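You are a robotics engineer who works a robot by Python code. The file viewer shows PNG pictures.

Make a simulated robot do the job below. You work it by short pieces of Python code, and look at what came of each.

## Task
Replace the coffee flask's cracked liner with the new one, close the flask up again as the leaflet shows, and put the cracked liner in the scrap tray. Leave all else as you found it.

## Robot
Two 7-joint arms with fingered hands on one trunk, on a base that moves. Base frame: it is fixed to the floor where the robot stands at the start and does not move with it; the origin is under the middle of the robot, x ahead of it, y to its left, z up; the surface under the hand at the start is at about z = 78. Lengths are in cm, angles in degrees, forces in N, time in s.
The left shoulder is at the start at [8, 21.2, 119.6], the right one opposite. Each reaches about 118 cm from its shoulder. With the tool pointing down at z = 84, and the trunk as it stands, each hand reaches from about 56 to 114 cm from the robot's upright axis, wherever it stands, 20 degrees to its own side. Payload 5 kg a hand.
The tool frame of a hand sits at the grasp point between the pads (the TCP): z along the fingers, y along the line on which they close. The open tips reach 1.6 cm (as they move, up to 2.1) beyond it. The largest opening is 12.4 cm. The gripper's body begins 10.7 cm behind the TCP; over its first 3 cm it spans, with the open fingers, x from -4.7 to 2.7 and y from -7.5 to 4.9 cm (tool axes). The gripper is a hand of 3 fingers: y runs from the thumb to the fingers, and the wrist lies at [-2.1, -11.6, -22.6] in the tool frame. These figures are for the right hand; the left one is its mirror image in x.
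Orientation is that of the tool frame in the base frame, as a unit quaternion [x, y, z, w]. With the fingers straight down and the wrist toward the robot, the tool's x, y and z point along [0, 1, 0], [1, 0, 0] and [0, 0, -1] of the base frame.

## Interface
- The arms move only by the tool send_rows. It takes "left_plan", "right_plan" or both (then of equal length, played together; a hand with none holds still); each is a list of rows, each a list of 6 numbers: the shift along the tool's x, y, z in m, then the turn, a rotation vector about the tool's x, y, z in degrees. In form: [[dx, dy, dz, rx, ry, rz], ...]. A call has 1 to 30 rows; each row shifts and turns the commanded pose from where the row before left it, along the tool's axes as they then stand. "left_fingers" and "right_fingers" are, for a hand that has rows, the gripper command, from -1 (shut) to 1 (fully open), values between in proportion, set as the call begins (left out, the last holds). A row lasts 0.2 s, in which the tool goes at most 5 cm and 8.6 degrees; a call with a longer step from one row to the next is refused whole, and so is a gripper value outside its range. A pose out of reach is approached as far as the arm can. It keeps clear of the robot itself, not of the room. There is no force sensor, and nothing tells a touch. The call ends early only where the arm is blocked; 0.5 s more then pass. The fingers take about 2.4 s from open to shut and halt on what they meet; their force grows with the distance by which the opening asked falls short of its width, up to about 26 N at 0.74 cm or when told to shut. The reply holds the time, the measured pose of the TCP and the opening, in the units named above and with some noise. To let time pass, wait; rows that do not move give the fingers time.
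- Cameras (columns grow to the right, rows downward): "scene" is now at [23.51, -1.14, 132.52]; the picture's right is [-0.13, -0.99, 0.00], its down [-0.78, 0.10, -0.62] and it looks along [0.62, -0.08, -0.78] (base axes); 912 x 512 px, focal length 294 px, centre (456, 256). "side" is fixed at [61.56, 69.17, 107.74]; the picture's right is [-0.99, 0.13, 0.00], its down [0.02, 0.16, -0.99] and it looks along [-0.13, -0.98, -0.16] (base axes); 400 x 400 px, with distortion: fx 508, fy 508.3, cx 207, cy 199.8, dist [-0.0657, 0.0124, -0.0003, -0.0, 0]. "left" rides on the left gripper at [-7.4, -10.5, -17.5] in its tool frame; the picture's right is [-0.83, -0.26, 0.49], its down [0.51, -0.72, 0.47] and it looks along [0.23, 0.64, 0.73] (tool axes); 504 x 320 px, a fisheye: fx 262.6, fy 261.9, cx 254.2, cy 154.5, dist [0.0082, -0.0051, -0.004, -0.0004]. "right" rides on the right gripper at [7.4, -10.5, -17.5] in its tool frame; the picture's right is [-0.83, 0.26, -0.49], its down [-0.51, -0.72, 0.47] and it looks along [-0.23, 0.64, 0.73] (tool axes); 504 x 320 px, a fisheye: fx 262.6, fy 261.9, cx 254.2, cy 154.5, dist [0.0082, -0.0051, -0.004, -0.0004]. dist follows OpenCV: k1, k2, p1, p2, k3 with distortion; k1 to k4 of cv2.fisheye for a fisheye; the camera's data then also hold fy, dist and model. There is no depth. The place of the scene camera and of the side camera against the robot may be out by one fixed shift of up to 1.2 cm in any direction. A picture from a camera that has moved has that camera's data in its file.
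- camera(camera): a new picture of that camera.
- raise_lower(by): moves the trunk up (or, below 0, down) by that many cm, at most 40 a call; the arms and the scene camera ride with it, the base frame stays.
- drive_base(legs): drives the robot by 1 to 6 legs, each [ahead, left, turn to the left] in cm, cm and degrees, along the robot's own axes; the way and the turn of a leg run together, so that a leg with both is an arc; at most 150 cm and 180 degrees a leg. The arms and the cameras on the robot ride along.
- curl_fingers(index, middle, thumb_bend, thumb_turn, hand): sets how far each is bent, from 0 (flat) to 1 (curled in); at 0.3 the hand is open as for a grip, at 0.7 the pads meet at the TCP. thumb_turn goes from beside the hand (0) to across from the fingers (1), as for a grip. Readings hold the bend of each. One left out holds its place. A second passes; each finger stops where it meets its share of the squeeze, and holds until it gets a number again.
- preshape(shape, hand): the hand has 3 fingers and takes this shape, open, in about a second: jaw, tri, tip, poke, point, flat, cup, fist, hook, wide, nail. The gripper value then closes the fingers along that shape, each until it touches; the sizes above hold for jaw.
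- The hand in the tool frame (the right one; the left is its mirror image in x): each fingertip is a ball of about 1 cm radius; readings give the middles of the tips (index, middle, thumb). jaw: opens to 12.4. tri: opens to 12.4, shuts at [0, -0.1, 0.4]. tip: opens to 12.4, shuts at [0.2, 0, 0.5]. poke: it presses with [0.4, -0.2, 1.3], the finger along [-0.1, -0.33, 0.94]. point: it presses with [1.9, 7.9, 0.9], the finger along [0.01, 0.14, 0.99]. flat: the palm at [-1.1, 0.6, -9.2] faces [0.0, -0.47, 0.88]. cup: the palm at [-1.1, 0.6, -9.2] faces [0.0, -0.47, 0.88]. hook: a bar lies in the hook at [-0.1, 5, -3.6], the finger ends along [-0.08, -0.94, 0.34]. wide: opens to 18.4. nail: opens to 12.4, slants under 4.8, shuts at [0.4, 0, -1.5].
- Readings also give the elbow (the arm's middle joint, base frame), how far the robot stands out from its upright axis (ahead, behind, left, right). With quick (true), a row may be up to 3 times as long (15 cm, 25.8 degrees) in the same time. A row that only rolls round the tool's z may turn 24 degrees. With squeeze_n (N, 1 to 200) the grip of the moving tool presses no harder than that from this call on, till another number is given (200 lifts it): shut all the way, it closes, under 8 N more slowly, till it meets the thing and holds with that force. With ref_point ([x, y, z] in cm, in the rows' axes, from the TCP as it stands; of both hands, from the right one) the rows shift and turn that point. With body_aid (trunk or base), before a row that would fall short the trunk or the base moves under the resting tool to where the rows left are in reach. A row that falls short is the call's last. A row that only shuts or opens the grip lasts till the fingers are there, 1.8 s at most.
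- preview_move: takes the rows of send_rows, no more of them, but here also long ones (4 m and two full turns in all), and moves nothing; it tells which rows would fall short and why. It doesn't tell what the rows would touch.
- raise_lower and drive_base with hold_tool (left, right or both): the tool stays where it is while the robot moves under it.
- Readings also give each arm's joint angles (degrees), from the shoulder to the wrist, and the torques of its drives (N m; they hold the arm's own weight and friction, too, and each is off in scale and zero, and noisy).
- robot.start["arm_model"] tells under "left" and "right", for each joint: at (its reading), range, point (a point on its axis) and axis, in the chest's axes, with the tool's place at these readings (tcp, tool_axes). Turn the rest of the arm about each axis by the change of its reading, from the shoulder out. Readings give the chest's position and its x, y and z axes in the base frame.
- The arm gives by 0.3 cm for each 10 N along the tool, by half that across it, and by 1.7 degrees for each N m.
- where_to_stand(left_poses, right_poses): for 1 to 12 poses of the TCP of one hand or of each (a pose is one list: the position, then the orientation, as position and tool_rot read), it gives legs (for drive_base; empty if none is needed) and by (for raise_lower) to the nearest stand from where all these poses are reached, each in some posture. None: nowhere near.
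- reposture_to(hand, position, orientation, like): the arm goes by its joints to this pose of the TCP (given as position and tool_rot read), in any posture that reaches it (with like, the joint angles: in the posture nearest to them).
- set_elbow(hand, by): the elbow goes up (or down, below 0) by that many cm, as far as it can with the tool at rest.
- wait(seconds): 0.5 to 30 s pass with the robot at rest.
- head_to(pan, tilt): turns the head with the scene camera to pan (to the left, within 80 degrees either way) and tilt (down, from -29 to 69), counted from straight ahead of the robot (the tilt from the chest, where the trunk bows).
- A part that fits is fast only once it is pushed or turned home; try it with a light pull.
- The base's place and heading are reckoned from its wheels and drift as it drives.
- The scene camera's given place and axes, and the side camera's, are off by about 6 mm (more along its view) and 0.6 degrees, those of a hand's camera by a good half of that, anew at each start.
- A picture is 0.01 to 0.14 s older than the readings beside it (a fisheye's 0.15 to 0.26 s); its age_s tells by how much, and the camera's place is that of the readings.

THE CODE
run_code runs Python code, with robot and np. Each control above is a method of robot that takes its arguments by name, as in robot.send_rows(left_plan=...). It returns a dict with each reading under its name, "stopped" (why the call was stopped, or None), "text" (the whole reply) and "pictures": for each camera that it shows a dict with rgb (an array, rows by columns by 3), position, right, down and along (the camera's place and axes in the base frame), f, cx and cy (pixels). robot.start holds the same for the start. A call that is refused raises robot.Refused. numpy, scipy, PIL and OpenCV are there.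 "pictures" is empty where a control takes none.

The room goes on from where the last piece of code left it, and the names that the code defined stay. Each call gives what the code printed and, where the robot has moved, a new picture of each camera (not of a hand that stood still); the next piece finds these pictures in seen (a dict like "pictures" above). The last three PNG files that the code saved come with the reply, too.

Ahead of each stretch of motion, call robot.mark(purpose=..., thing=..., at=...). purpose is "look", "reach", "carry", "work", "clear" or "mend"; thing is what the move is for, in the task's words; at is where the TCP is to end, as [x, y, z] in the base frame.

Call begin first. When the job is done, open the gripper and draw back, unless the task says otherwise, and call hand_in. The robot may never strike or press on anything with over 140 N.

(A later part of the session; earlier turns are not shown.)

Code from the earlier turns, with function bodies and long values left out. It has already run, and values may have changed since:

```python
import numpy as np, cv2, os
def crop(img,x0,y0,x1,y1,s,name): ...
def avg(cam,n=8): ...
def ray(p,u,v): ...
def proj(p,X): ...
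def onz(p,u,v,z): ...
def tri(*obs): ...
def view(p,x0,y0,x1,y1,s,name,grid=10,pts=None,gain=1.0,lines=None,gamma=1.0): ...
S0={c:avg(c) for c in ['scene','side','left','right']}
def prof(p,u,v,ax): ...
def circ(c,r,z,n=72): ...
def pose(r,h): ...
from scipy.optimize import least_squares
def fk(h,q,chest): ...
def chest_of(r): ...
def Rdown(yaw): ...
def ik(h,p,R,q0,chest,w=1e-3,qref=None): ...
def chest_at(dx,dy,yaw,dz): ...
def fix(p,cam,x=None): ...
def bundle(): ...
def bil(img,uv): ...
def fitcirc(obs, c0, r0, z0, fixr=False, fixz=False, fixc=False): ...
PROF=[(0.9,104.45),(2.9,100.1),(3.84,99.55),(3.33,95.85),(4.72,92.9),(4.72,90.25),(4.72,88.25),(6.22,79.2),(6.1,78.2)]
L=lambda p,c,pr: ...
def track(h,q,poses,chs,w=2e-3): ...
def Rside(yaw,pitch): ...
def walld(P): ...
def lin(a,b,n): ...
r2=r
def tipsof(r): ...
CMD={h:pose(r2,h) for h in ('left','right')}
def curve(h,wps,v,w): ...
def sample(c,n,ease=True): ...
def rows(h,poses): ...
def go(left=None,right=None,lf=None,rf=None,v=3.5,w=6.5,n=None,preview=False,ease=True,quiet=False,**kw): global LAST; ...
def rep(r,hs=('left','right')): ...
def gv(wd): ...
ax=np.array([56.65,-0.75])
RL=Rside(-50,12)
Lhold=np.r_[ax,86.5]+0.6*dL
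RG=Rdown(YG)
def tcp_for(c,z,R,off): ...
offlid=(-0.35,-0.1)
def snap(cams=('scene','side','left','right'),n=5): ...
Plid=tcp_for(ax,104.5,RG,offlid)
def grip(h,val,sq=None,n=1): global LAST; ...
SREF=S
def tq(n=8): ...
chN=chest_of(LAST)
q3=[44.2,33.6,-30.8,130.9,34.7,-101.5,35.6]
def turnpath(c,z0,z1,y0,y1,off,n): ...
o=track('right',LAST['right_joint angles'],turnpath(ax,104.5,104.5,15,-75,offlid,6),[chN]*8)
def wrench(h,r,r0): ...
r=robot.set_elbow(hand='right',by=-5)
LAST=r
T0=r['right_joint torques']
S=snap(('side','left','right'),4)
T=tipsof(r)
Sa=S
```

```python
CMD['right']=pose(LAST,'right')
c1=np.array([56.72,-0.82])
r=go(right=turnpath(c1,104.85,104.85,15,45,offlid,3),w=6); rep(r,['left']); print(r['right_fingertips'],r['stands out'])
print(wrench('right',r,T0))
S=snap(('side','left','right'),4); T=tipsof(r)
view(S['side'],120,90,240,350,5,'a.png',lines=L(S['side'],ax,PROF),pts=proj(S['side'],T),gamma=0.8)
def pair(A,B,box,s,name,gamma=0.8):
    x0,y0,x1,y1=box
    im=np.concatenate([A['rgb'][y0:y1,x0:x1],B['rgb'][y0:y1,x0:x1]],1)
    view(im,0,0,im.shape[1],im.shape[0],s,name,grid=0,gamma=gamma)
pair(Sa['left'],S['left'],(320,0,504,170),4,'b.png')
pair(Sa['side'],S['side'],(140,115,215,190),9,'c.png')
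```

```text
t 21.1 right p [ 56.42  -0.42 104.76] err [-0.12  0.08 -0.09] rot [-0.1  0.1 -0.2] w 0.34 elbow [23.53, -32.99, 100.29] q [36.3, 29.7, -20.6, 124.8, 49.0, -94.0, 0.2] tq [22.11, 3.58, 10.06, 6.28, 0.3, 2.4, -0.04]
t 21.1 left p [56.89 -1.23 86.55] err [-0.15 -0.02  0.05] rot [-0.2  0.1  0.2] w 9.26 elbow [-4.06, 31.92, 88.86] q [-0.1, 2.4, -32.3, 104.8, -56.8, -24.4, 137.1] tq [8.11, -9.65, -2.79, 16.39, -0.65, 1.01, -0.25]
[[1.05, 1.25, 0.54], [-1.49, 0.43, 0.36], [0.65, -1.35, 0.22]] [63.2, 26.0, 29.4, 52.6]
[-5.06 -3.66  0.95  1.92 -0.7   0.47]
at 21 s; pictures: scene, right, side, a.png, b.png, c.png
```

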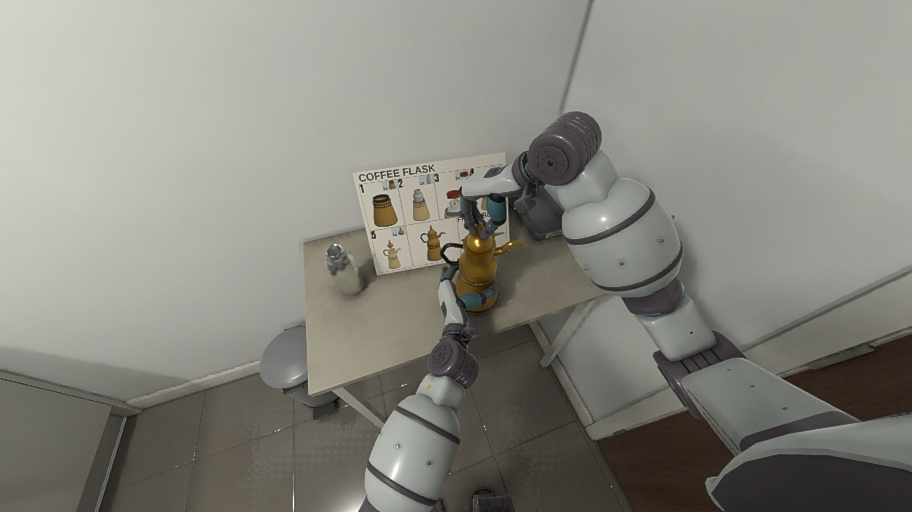

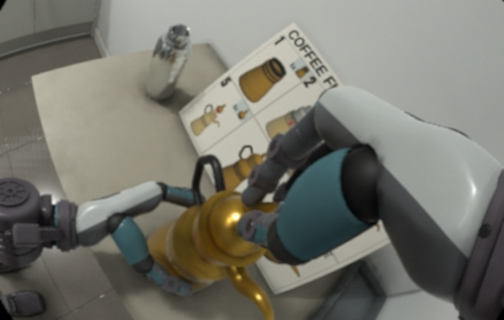

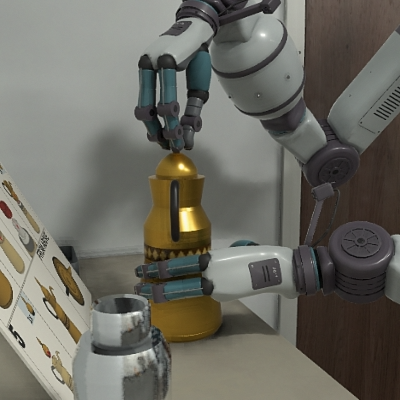

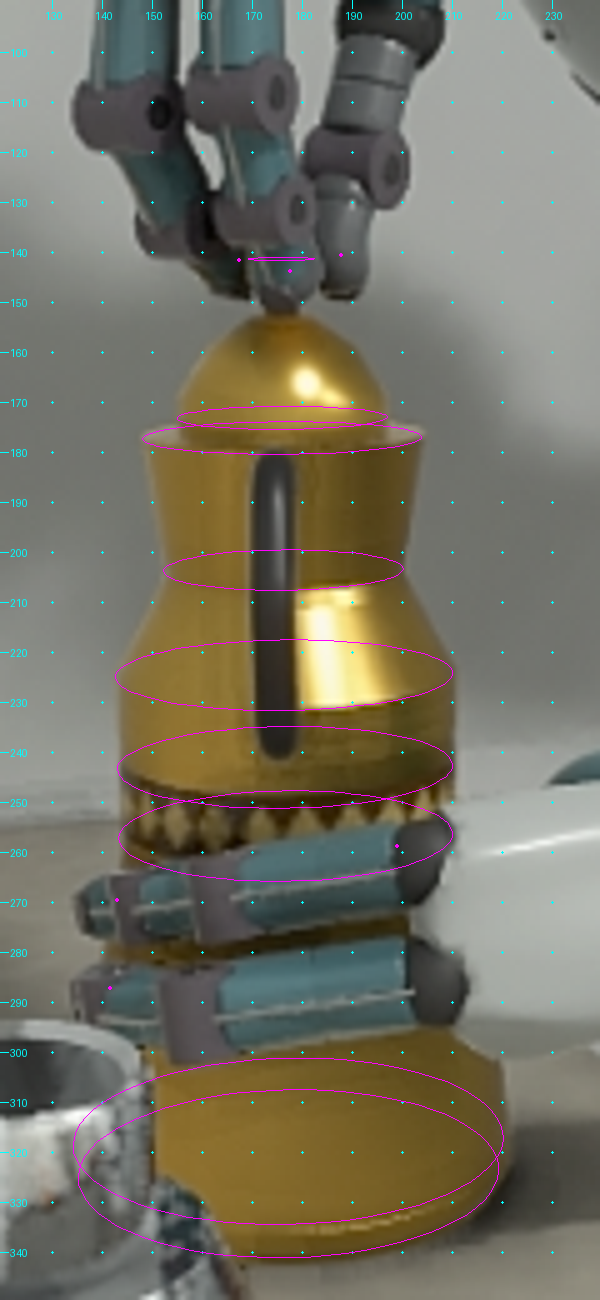

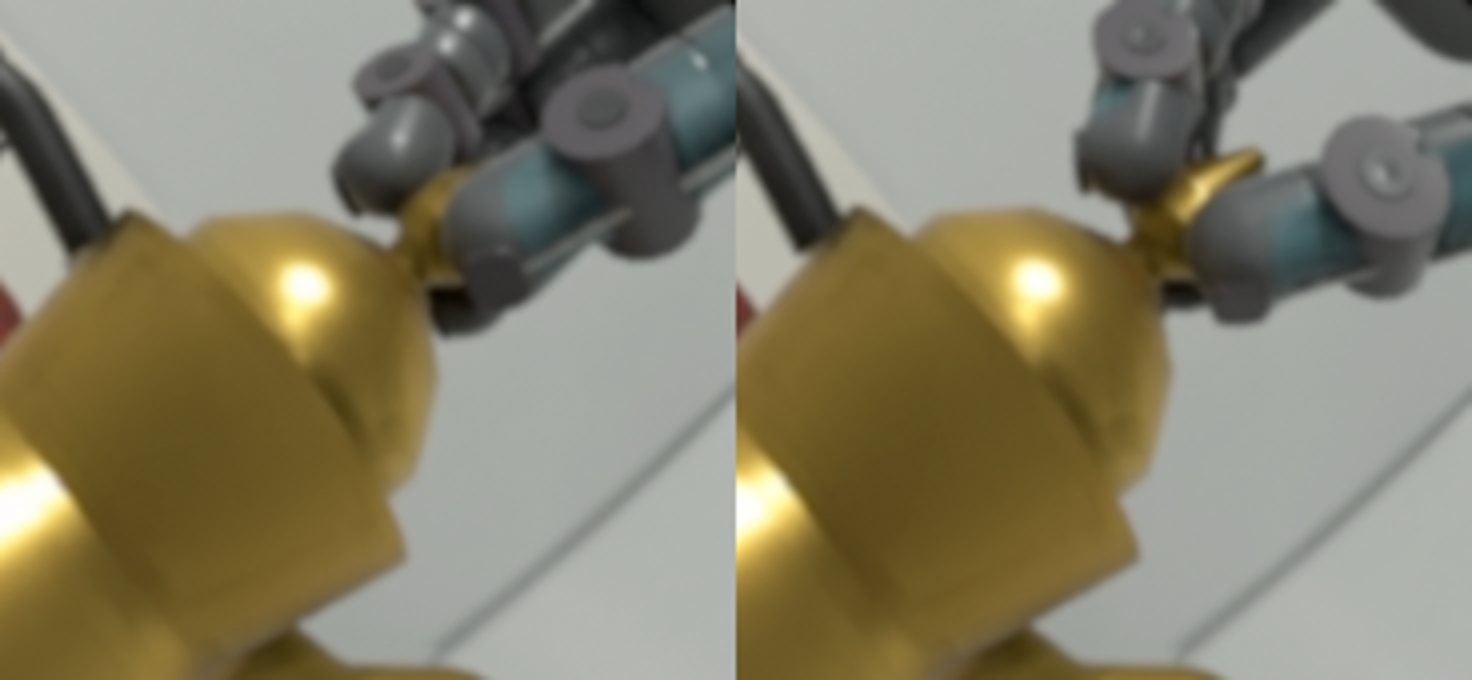

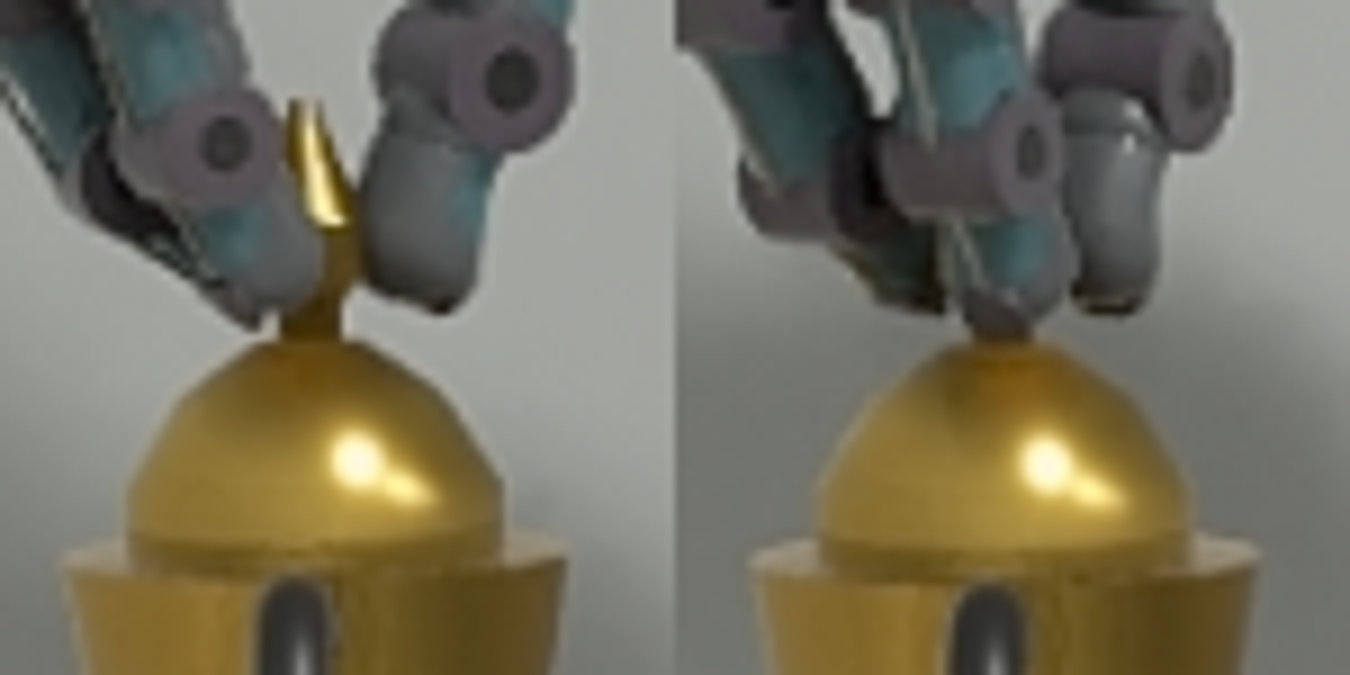

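```python
robot.mark(purpose='work',thing='lid of the coffee flask (pull it off)',at=(Plid+[0,0,2]).round(1).tolist())
pR,RR=CMD['right']; 
r=go(right=[(pR+[0,0,1.3],RR)],left=[(Lhold+[0,0,-0.8],RL)],n=4); print(r['right_fingertips'],r['left_fingertips'])
S=snap(('side','left'),3); T=tipsof(r)
view(S['side'],120,90,240,350,5,'a.png',lines=L(S['side'],ax,PROF),pts=proj(S['side'],T),gamma=0.8)
pair(Sa['left'],S['left'],(320,0,504,170),4,'b.png')
```

```text
t 22.2 left p [56.96 -1.11 86.2 ] err [-0.08  0.1   0.5 ] rot [-0.3 -0.2  0.2] w 9.21 elbow [-4.42, 31.73, 89.05] q [-0.4, 1.7, -31.6, 104.4, -58.3, -23.1, 137.8] tq [2.05, -4.72, -1.05, 7.17, 0.07, -1.18, -0.65]
t 22.2 right p [ 56.52  -0.33 105.07] err [-0.02  0.17 -1.08] rot [-0.2  0.4 -0.2] w 0.18 elbow [23.54, -32.93, 100.13] q [36.7, 29.2, -20.4, 125.0, 49.0, -95.1, 0.3] tq [34.32, 3.98, 15.95, 10.6, 1.12, 4.2, 0.29]
[[1.13, 1.29, 0.6], [-1.49, 0.48, 0.57], [0.59, -1.2, 0.36]] [[-0.98, 5.55, 0.54], [1.41, 6.06, 0.43], [-0.29, -5.39, 0.41]]
at 22 s; pictures: scene, side, a.png, b.png
```

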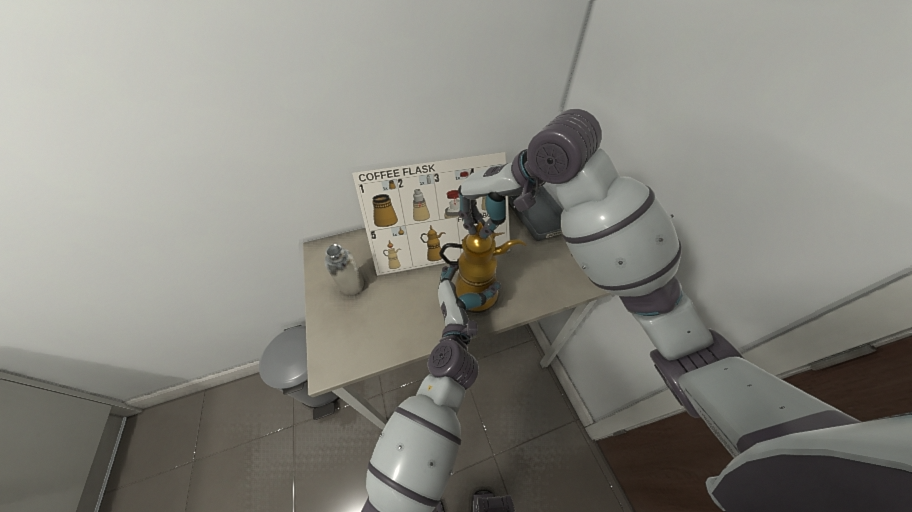

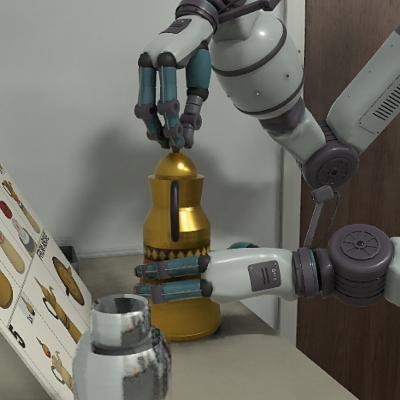

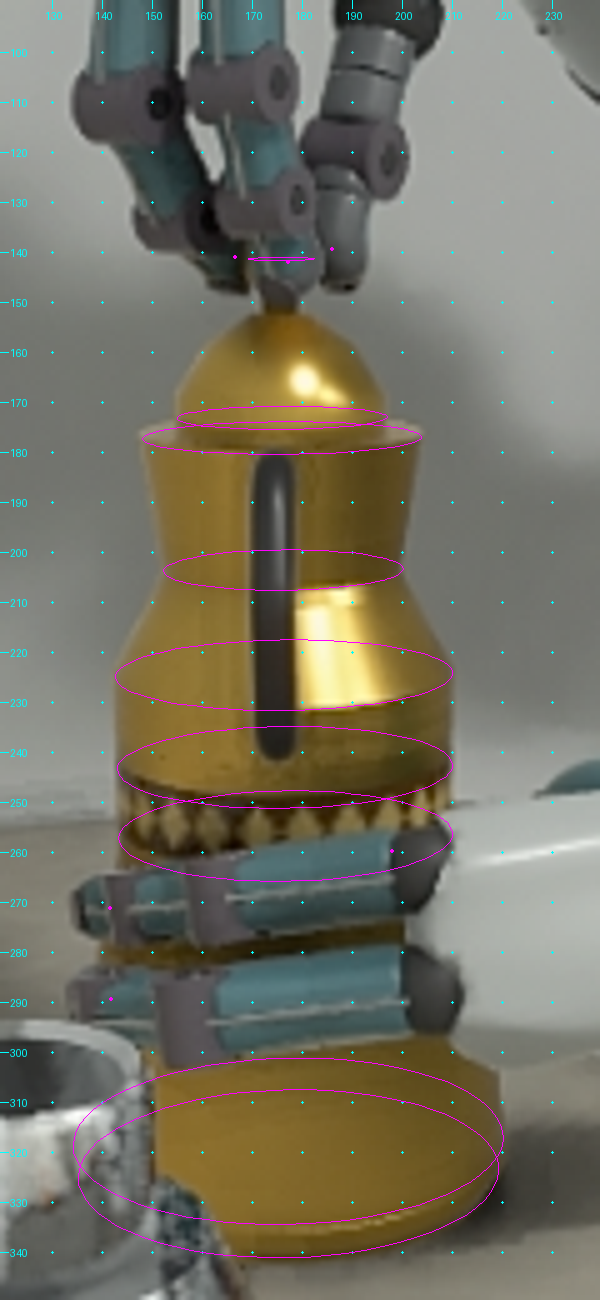

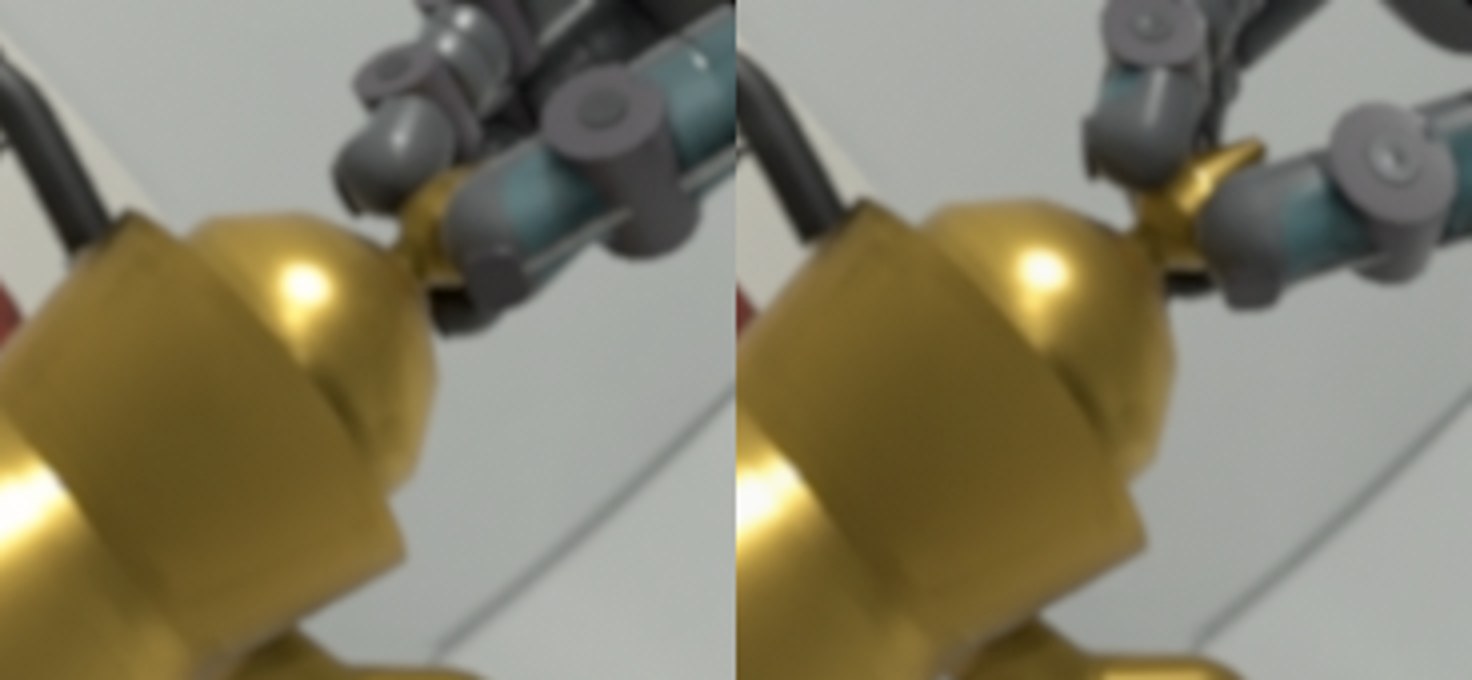

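```python
robot.mark(purpose='reach',thing='lid of the coffee flask (grip its rim to turn it)',at=[56.7,-0.6,101.5])
r=go(right=[(pR+[0,0,0.15],RR)],left=[(Lhold+[0,0,-0.15],RL)],n=3)
r=grip('right',gv(8.2))
c1=np.array([56.68,-0.75]); offrim=(-0.2,-0.1)
r=go(right=[(tcp_for(c1,103.6,Rdown(20),offrim),Rdown(20)),(tcp_for(c1,101.5,Rdown(0),offrim),Rdown(0))]); print(r['right_fingertips'])
S=snap(('side','left','right'),3); T=tipsof(r)
view(S['side'],120,90,240,270,6,'a.png',lines=L(S['side'],ax,PROF),pts=proj(S['side'],T),gamma=0.8)
view(S['left'],200,0,504,260,4,'b.png',lines=L(S['left'],ax,PROF),pts=proj(S['left'],T[3:]),gamma=0.8,grid=20)
```

```text
t 23.1 left p [56.95 -1.27 86.51] err [-0.09 -0.06  0.16] rot [-0.1 -0.   0.1] w 9.22 elbow [-3.83, 31.79, 88.81] q [-0.1, 2.3, -32.0, 104.6, -56.9, -23.7, 137.0] tq [6.98, -7.61, -1.0, 14.89, -0.64, 0.04, -0.25]
t 23.1 right p [ 56.43  -0.39 104.83] err [-0.11  0.11 -0.17] rot [0.1 0.2 0.1] w 0.19 elbow [23.17, -32.58, 100.2] q [36.3, 29.2, -20.4, 124.8, 48.9, -94.5, -0.1] tq [21.53, 3.34, 9.42, 6.15, 0.65, 1.75, 0.08]
t 25.4 right p [ 56.36  -0.34 104.72] err [-0.18  0.16 -0.28] rot [-0.2  0.4  0.1] w 7.96 elbow [23.5, -32.7, 100.14] q [36.3, 29.3, -20.5, 124.7, 49.0, -94.6, -0.1] tq [21.95, 5.22, 9.52, 7.01, 0.29, 1.3, -0.21]
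[[0.9, 5.02, 0.5], [-1.55, 4.99, 0.42], [0.0, -5.17, 0.32]] [0.44, 0.44, 0.45, 0.99]
t 27.7 right p [ 56.63  -0.37 101.19] err [-0.15  0.18 -0.31] rot [-0.   0.5  0.1] w 7.96 elbow [21.0, -26.68, 95.73] q [31.5, 22.1, -25.9, 129.2, 12.6, -104.9, 34.9] tq [20.06, 1.95, 9.31, 7.15, -0.51, 1.22, -0.03]
[[0.9, 5.02, 0.5], [-1.55, 4.99, 0.42], [0.0, -5.17, 0.32]]
at 28 s; pictures: scene, right, side, a.png, b.png
```

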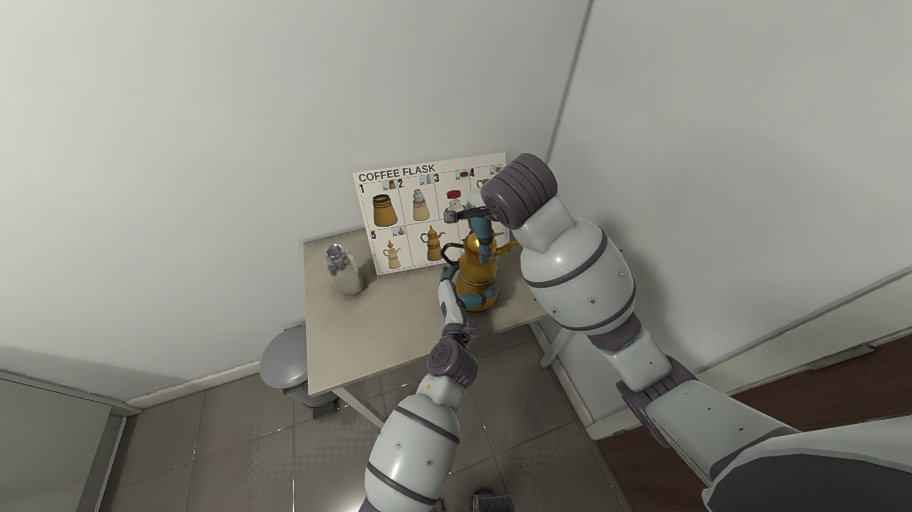

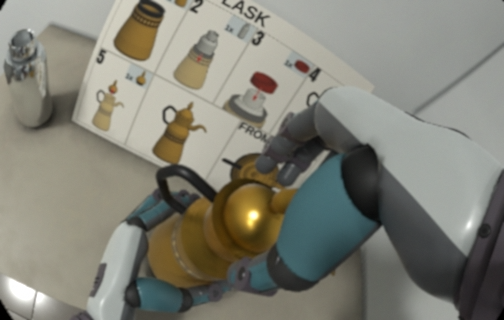

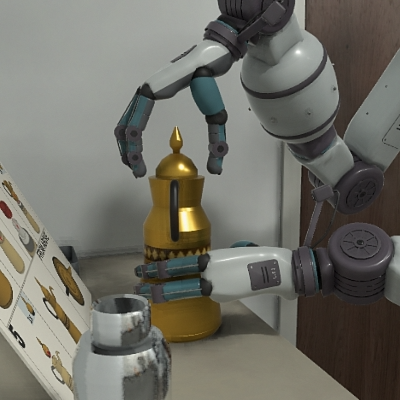

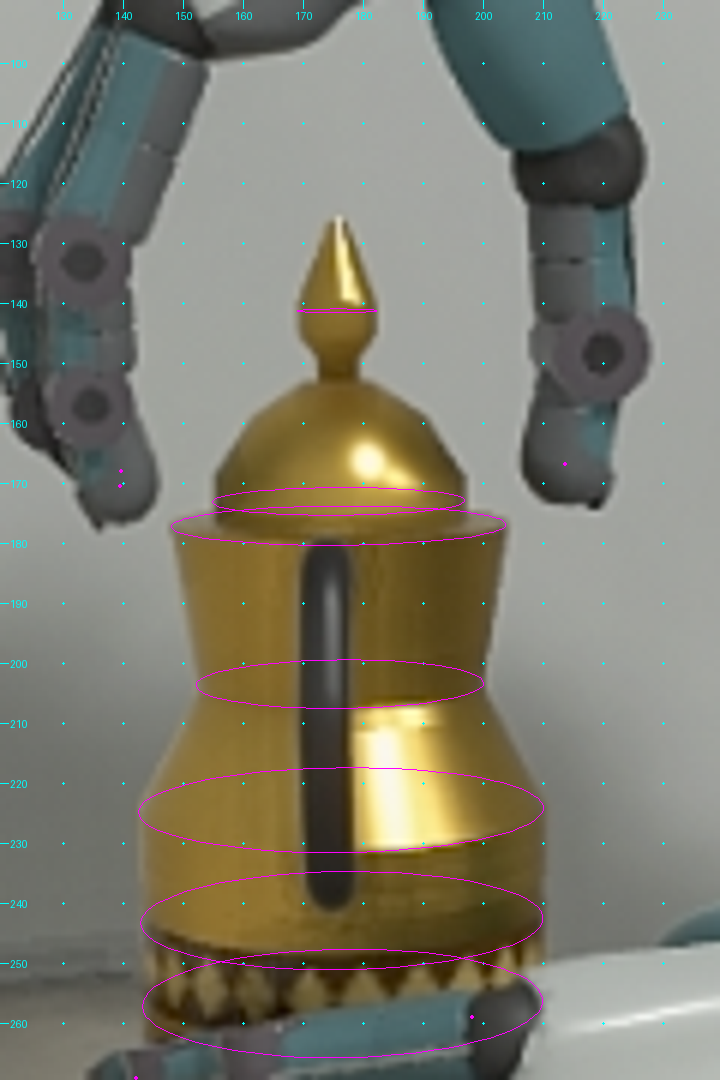

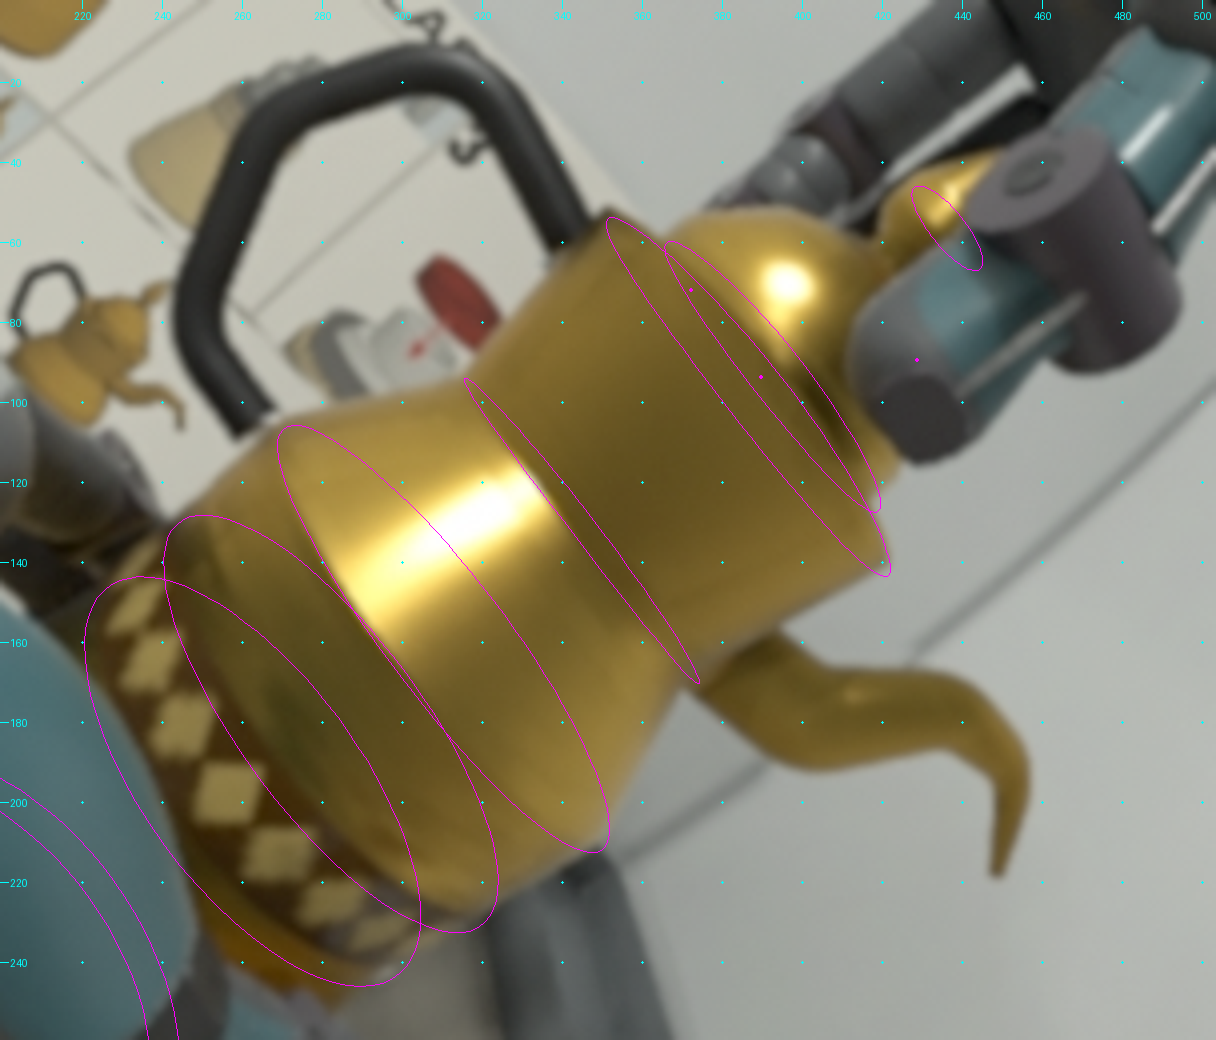

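```python
CMD['right']=pose(LAST,'right')
c1=np.array([56.62,-0.72])
robot.mark(purpose='work',thing='lid of the coffee flask (unscrew it)',at=[56.7,-0.6,101.5])
r=go(right=[(tcp_for(c1,101.4,Rdown(0),offrim),Rdown(0))],n=1)
r=grip('right',-1); T0=r['right_joint torques']; rep(r,['left'])
Sa=snap(('side','left','right'),4)
r=go(right=turnpath(c1,101.4,101.4,0,25,offrim,3),w=5); rep(r,['left']); print(r['right_fingertips'],r['left_fingertips'])
print(wrench('right',r,T0))
S=snap(('side','left','right'),4); T=tipsof(r)
pair(Sa['side'],S['side'],(125,115,230,300),6,'a.png')
pair(Sa['left'],S['left'],(220,0,504,260),3,'b.png')
pair(Sa['right'],S['right'],(150,130,330,310),4,'c.png')
```

```text
t 28.2 right p [ 56.71  -0.5  101.59] err [-0.01  0.02  0.19] rot [ 0.  -0.2  0. ] w 7.96 elbow [20.94, -27.03, 95.68] q [31.4, 22.3, -25.8, 129.5, 12.4, -104.6, 34.8] tq [20.45, 2.52, 9.48, 7.89, -0.39, 1.39, -0.1]
t 29.9 right p [ 56.74  -0.49 101.59] err [0.02 0.03 0.19] rot [ 0.  -0.2  0. ] w 4.98 elbow [21.23, -27.23, 95.99] q [31.4, 22.3, -25.8, 129.5, 12.4, -104.6, 34.8] tq [19.82, 2.61, 8.34, 6.39, -0.43, 0.97, 0.01]
[[0.88, 3.31, 0.55], [-1.61, 3.14, 0.43], [0.02, -3.67, 0.25]] [0.55, 0.56, 0.51, 1.0]
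t 29.9 left p [57.   -1.28 86.48] err [-0.04 -0.07  0.13] rot [ 0.2 -0.1 -0.1] w 9.2 elbow [-3.83, 31.79, 88.81] q [-0.1, 2.3, -32.0, 104.6, -57.0, -23.6, 136.9] tq [8.13, -7.62, 1.15, 15.4, -0.48, -0.37, -0.06]
t 31.8 right p [ 56.63  -0.48 101.76] err [0.   0.02 0.36] rot [-0.1 -0.2 -0.5] w 4.6 elbow [20.7, -31.36, 97.7] q [31.9, 27.8, -22.9, 127.8, 31.6, -94.5, 16.8] tq [15.96, 4.12, 9.14, 5.99, 0.85, -0.03, -0.33]
t 31.8 left p [56.98 -1.19 86.35] err [-0.06  0.02  0.  ] rot [ 0.1 -0.   0.3] w 9.18 elbow [-3.97, 31.52, 88.69] q [-0.2, 2.0, -31.9, 104.6, -57.4, -23.7, 137.0] tq [8.43, -8.57, 0.49, 15.91, -0.59, -0.02, -0.02]
[[0.88, 3.31, 0.55], [-1.54, 3.01, 0.48], [-0.03, -3.59, 0.46]] [[-0.89, 5.4, 0.49], [1.56, 6.11, 0.44], [-0.07, -5.41, 0.37]]
[-5.06 -8.78 -2.43  2.09  0.04  1.34]
at 32 s; pictures: scene, right, side, a.png, b.png, c.png
```

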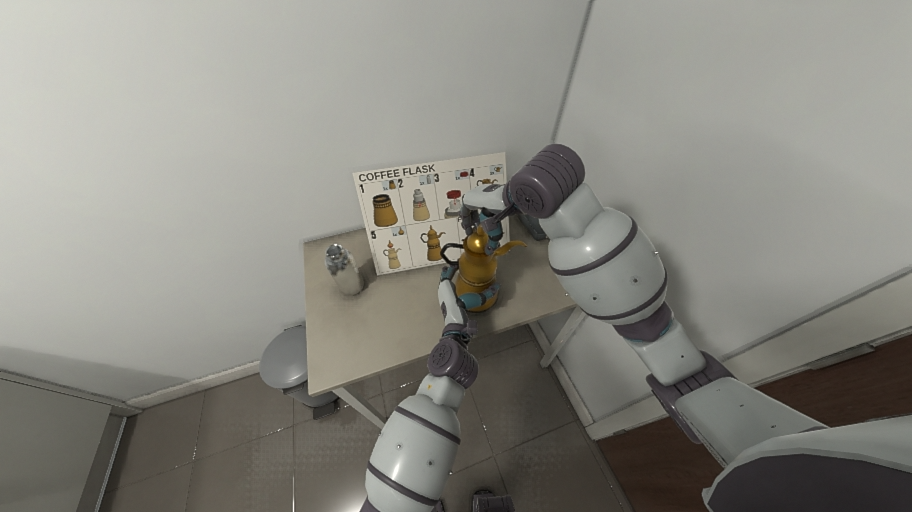

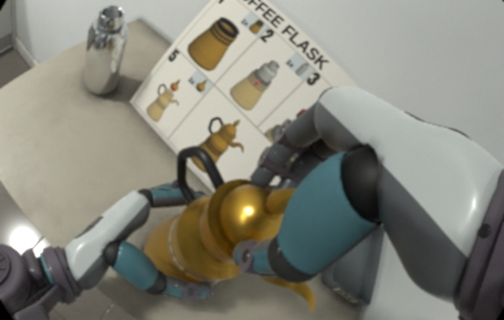

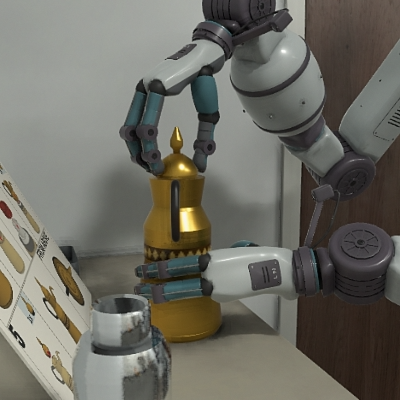

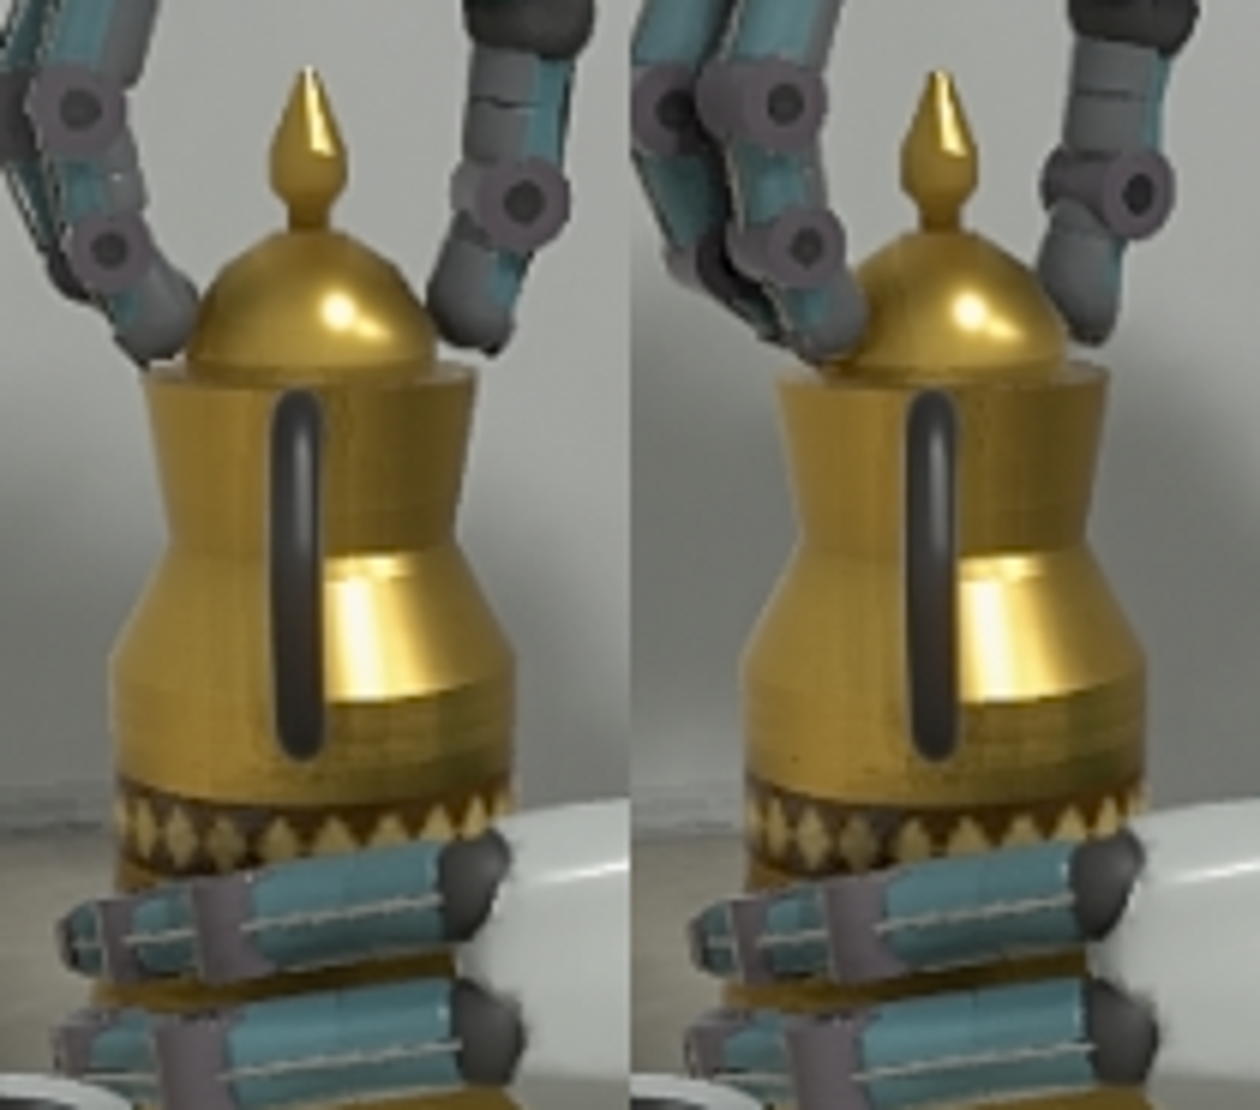

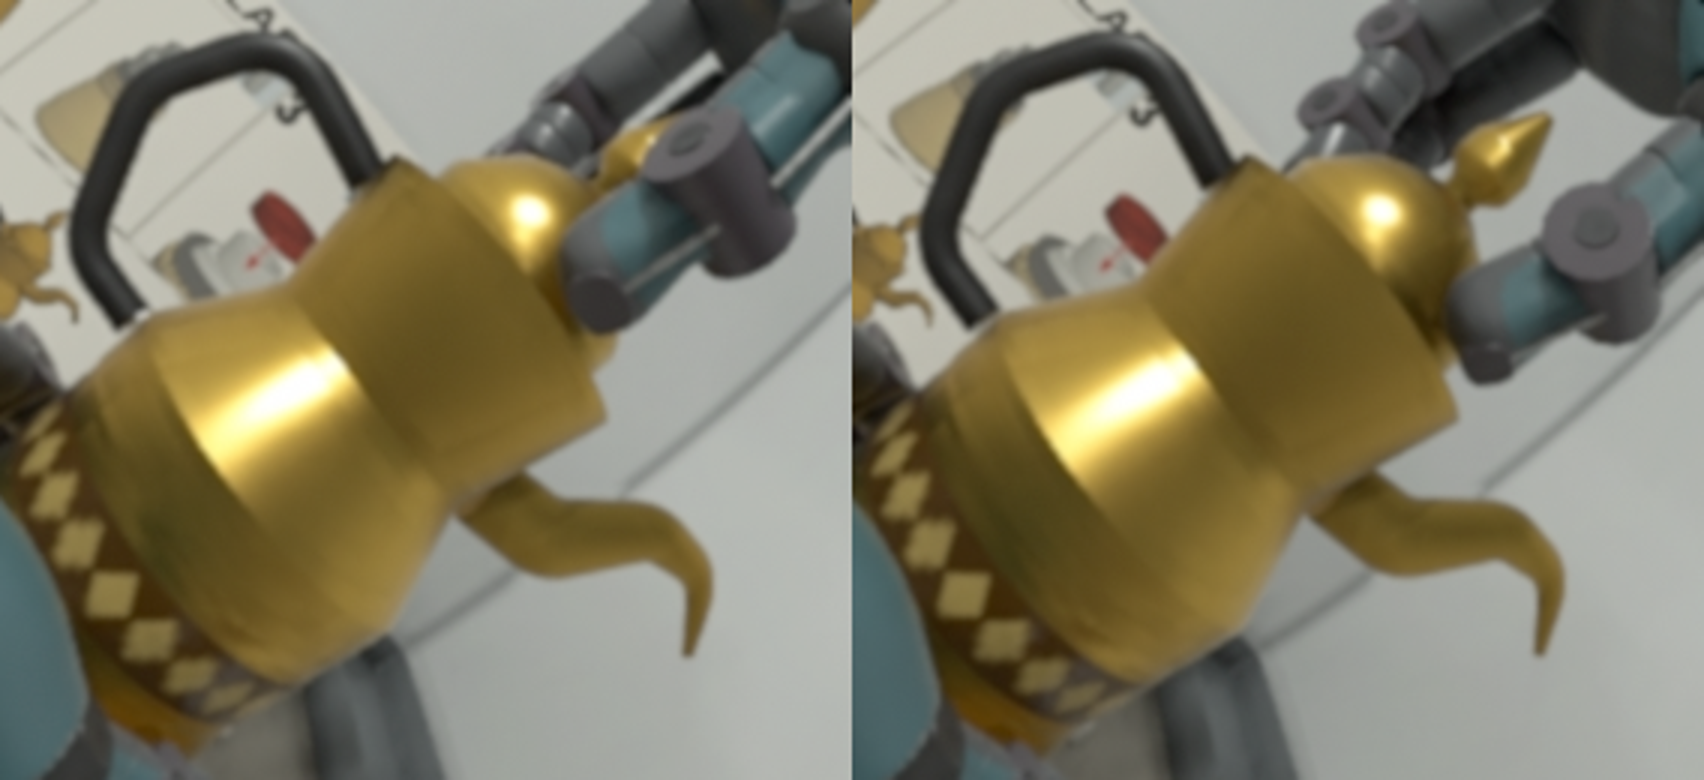

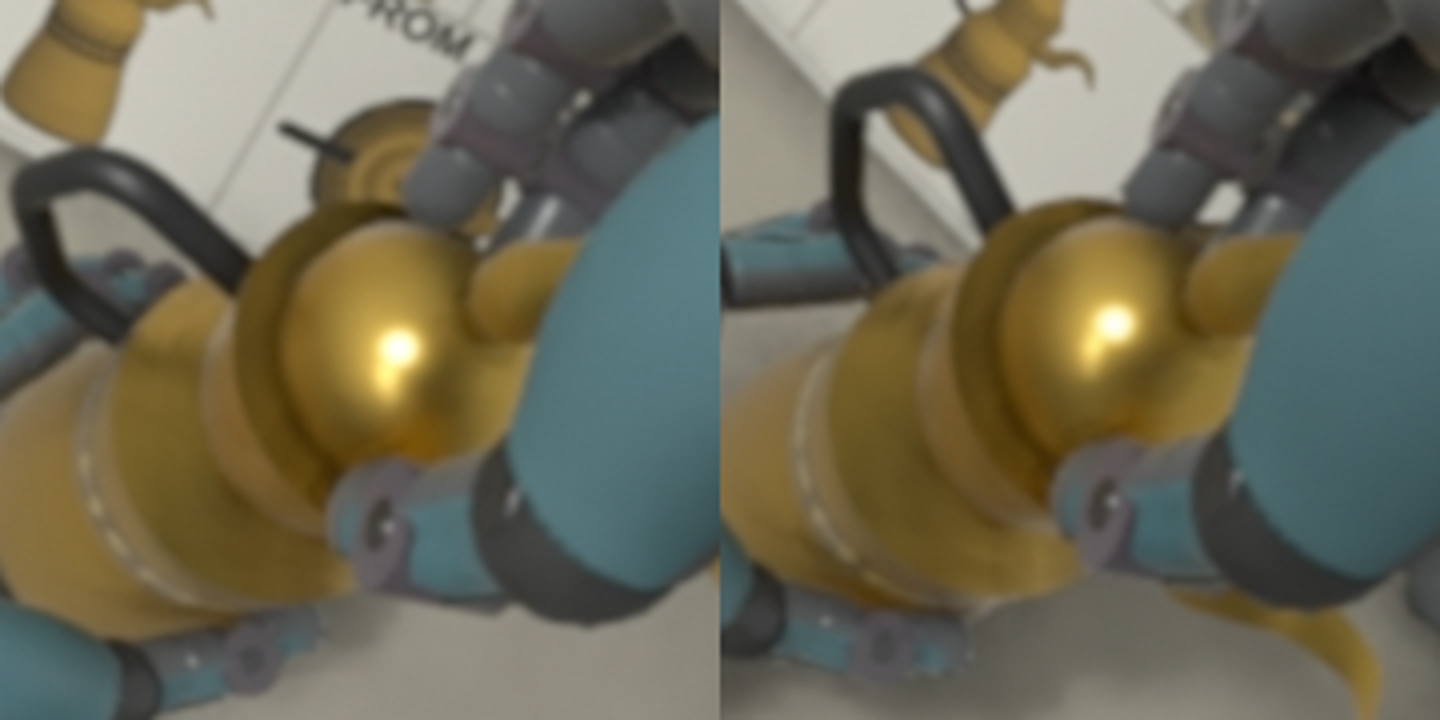

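```python
Sb=snap(('side','left','right'),16)
def shift(A,B,box,chan=None):
    x0,y0,x1,y1=box
    f=lambda I:(I[...,0].astype(np.float32)-I[...,2].astype(np.float32))/(I[...,0].astype(np.float32)+I[...,2].astype(np.float32)+10) if chan is None else I.mean(2).astype(np.float32)
    a=cv2.GaussianBlur(f(A['rgb']),(0,0),0.8); b=cv2.GaussianBlur(f(B['rgb']),(0,0),0.8)
    Y,X=np.mgrid[y0:y1,x0:x1]
    from scipy.ndimage import map_coordinates
    def res(x): return (map_coordinates(b,[Y+x[1],X+x[0]],order=3)*x[2]+x[3]-a[y0:y1,x0:x1]).ravel()
    s=least_squares(res,[0.01,0.01,1,0],diff_step=None,x_scale=[1,1,.1,.1]); return s.x[:2].round(2)
for n,B in (('S0',S0['side']),('SREF',SREF['side']),('Sa',Sa['side']),('now',Sb['side'])):
    print(n,'knob',shift(S0['side'],B,(166,122,186,158)),'handle top',shift(S0['side'],B,(166,176,182,188)),'handle bot',shift(S0['side'],B,(166,232,182,245)),'band',shift(S0['side'],B,(150,243,190,255),1))
view(Sb['side'],145,120,210,190,16,'a.png',grid=0)
view(Sb['left'],340,20,470,150,8,'b.png',grid=0)
view(Sb['right'],205,170,295,260,11,'c.png',grid=0)
```

```text
S0 knob [0. 0.] handle top [0.   0.01] handle bot [0. 0.] band [0. 0.]
SREF knob [0.01 0.02] handle top [0.06 0.  ] handle bot [0.02 0.01] band [0.06 0.03]
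Sa knob [0.02 0.06] handle top [0.38 0.21] handle bot [0.02 0.31] band [0.01 0.25]
now knob [0.23 0.01] handle top [1.19 0.12] handle bot [0.59 0.57] band [0.3  0.28]
at 32 s; pictures: a.png, b.png, c.png
```

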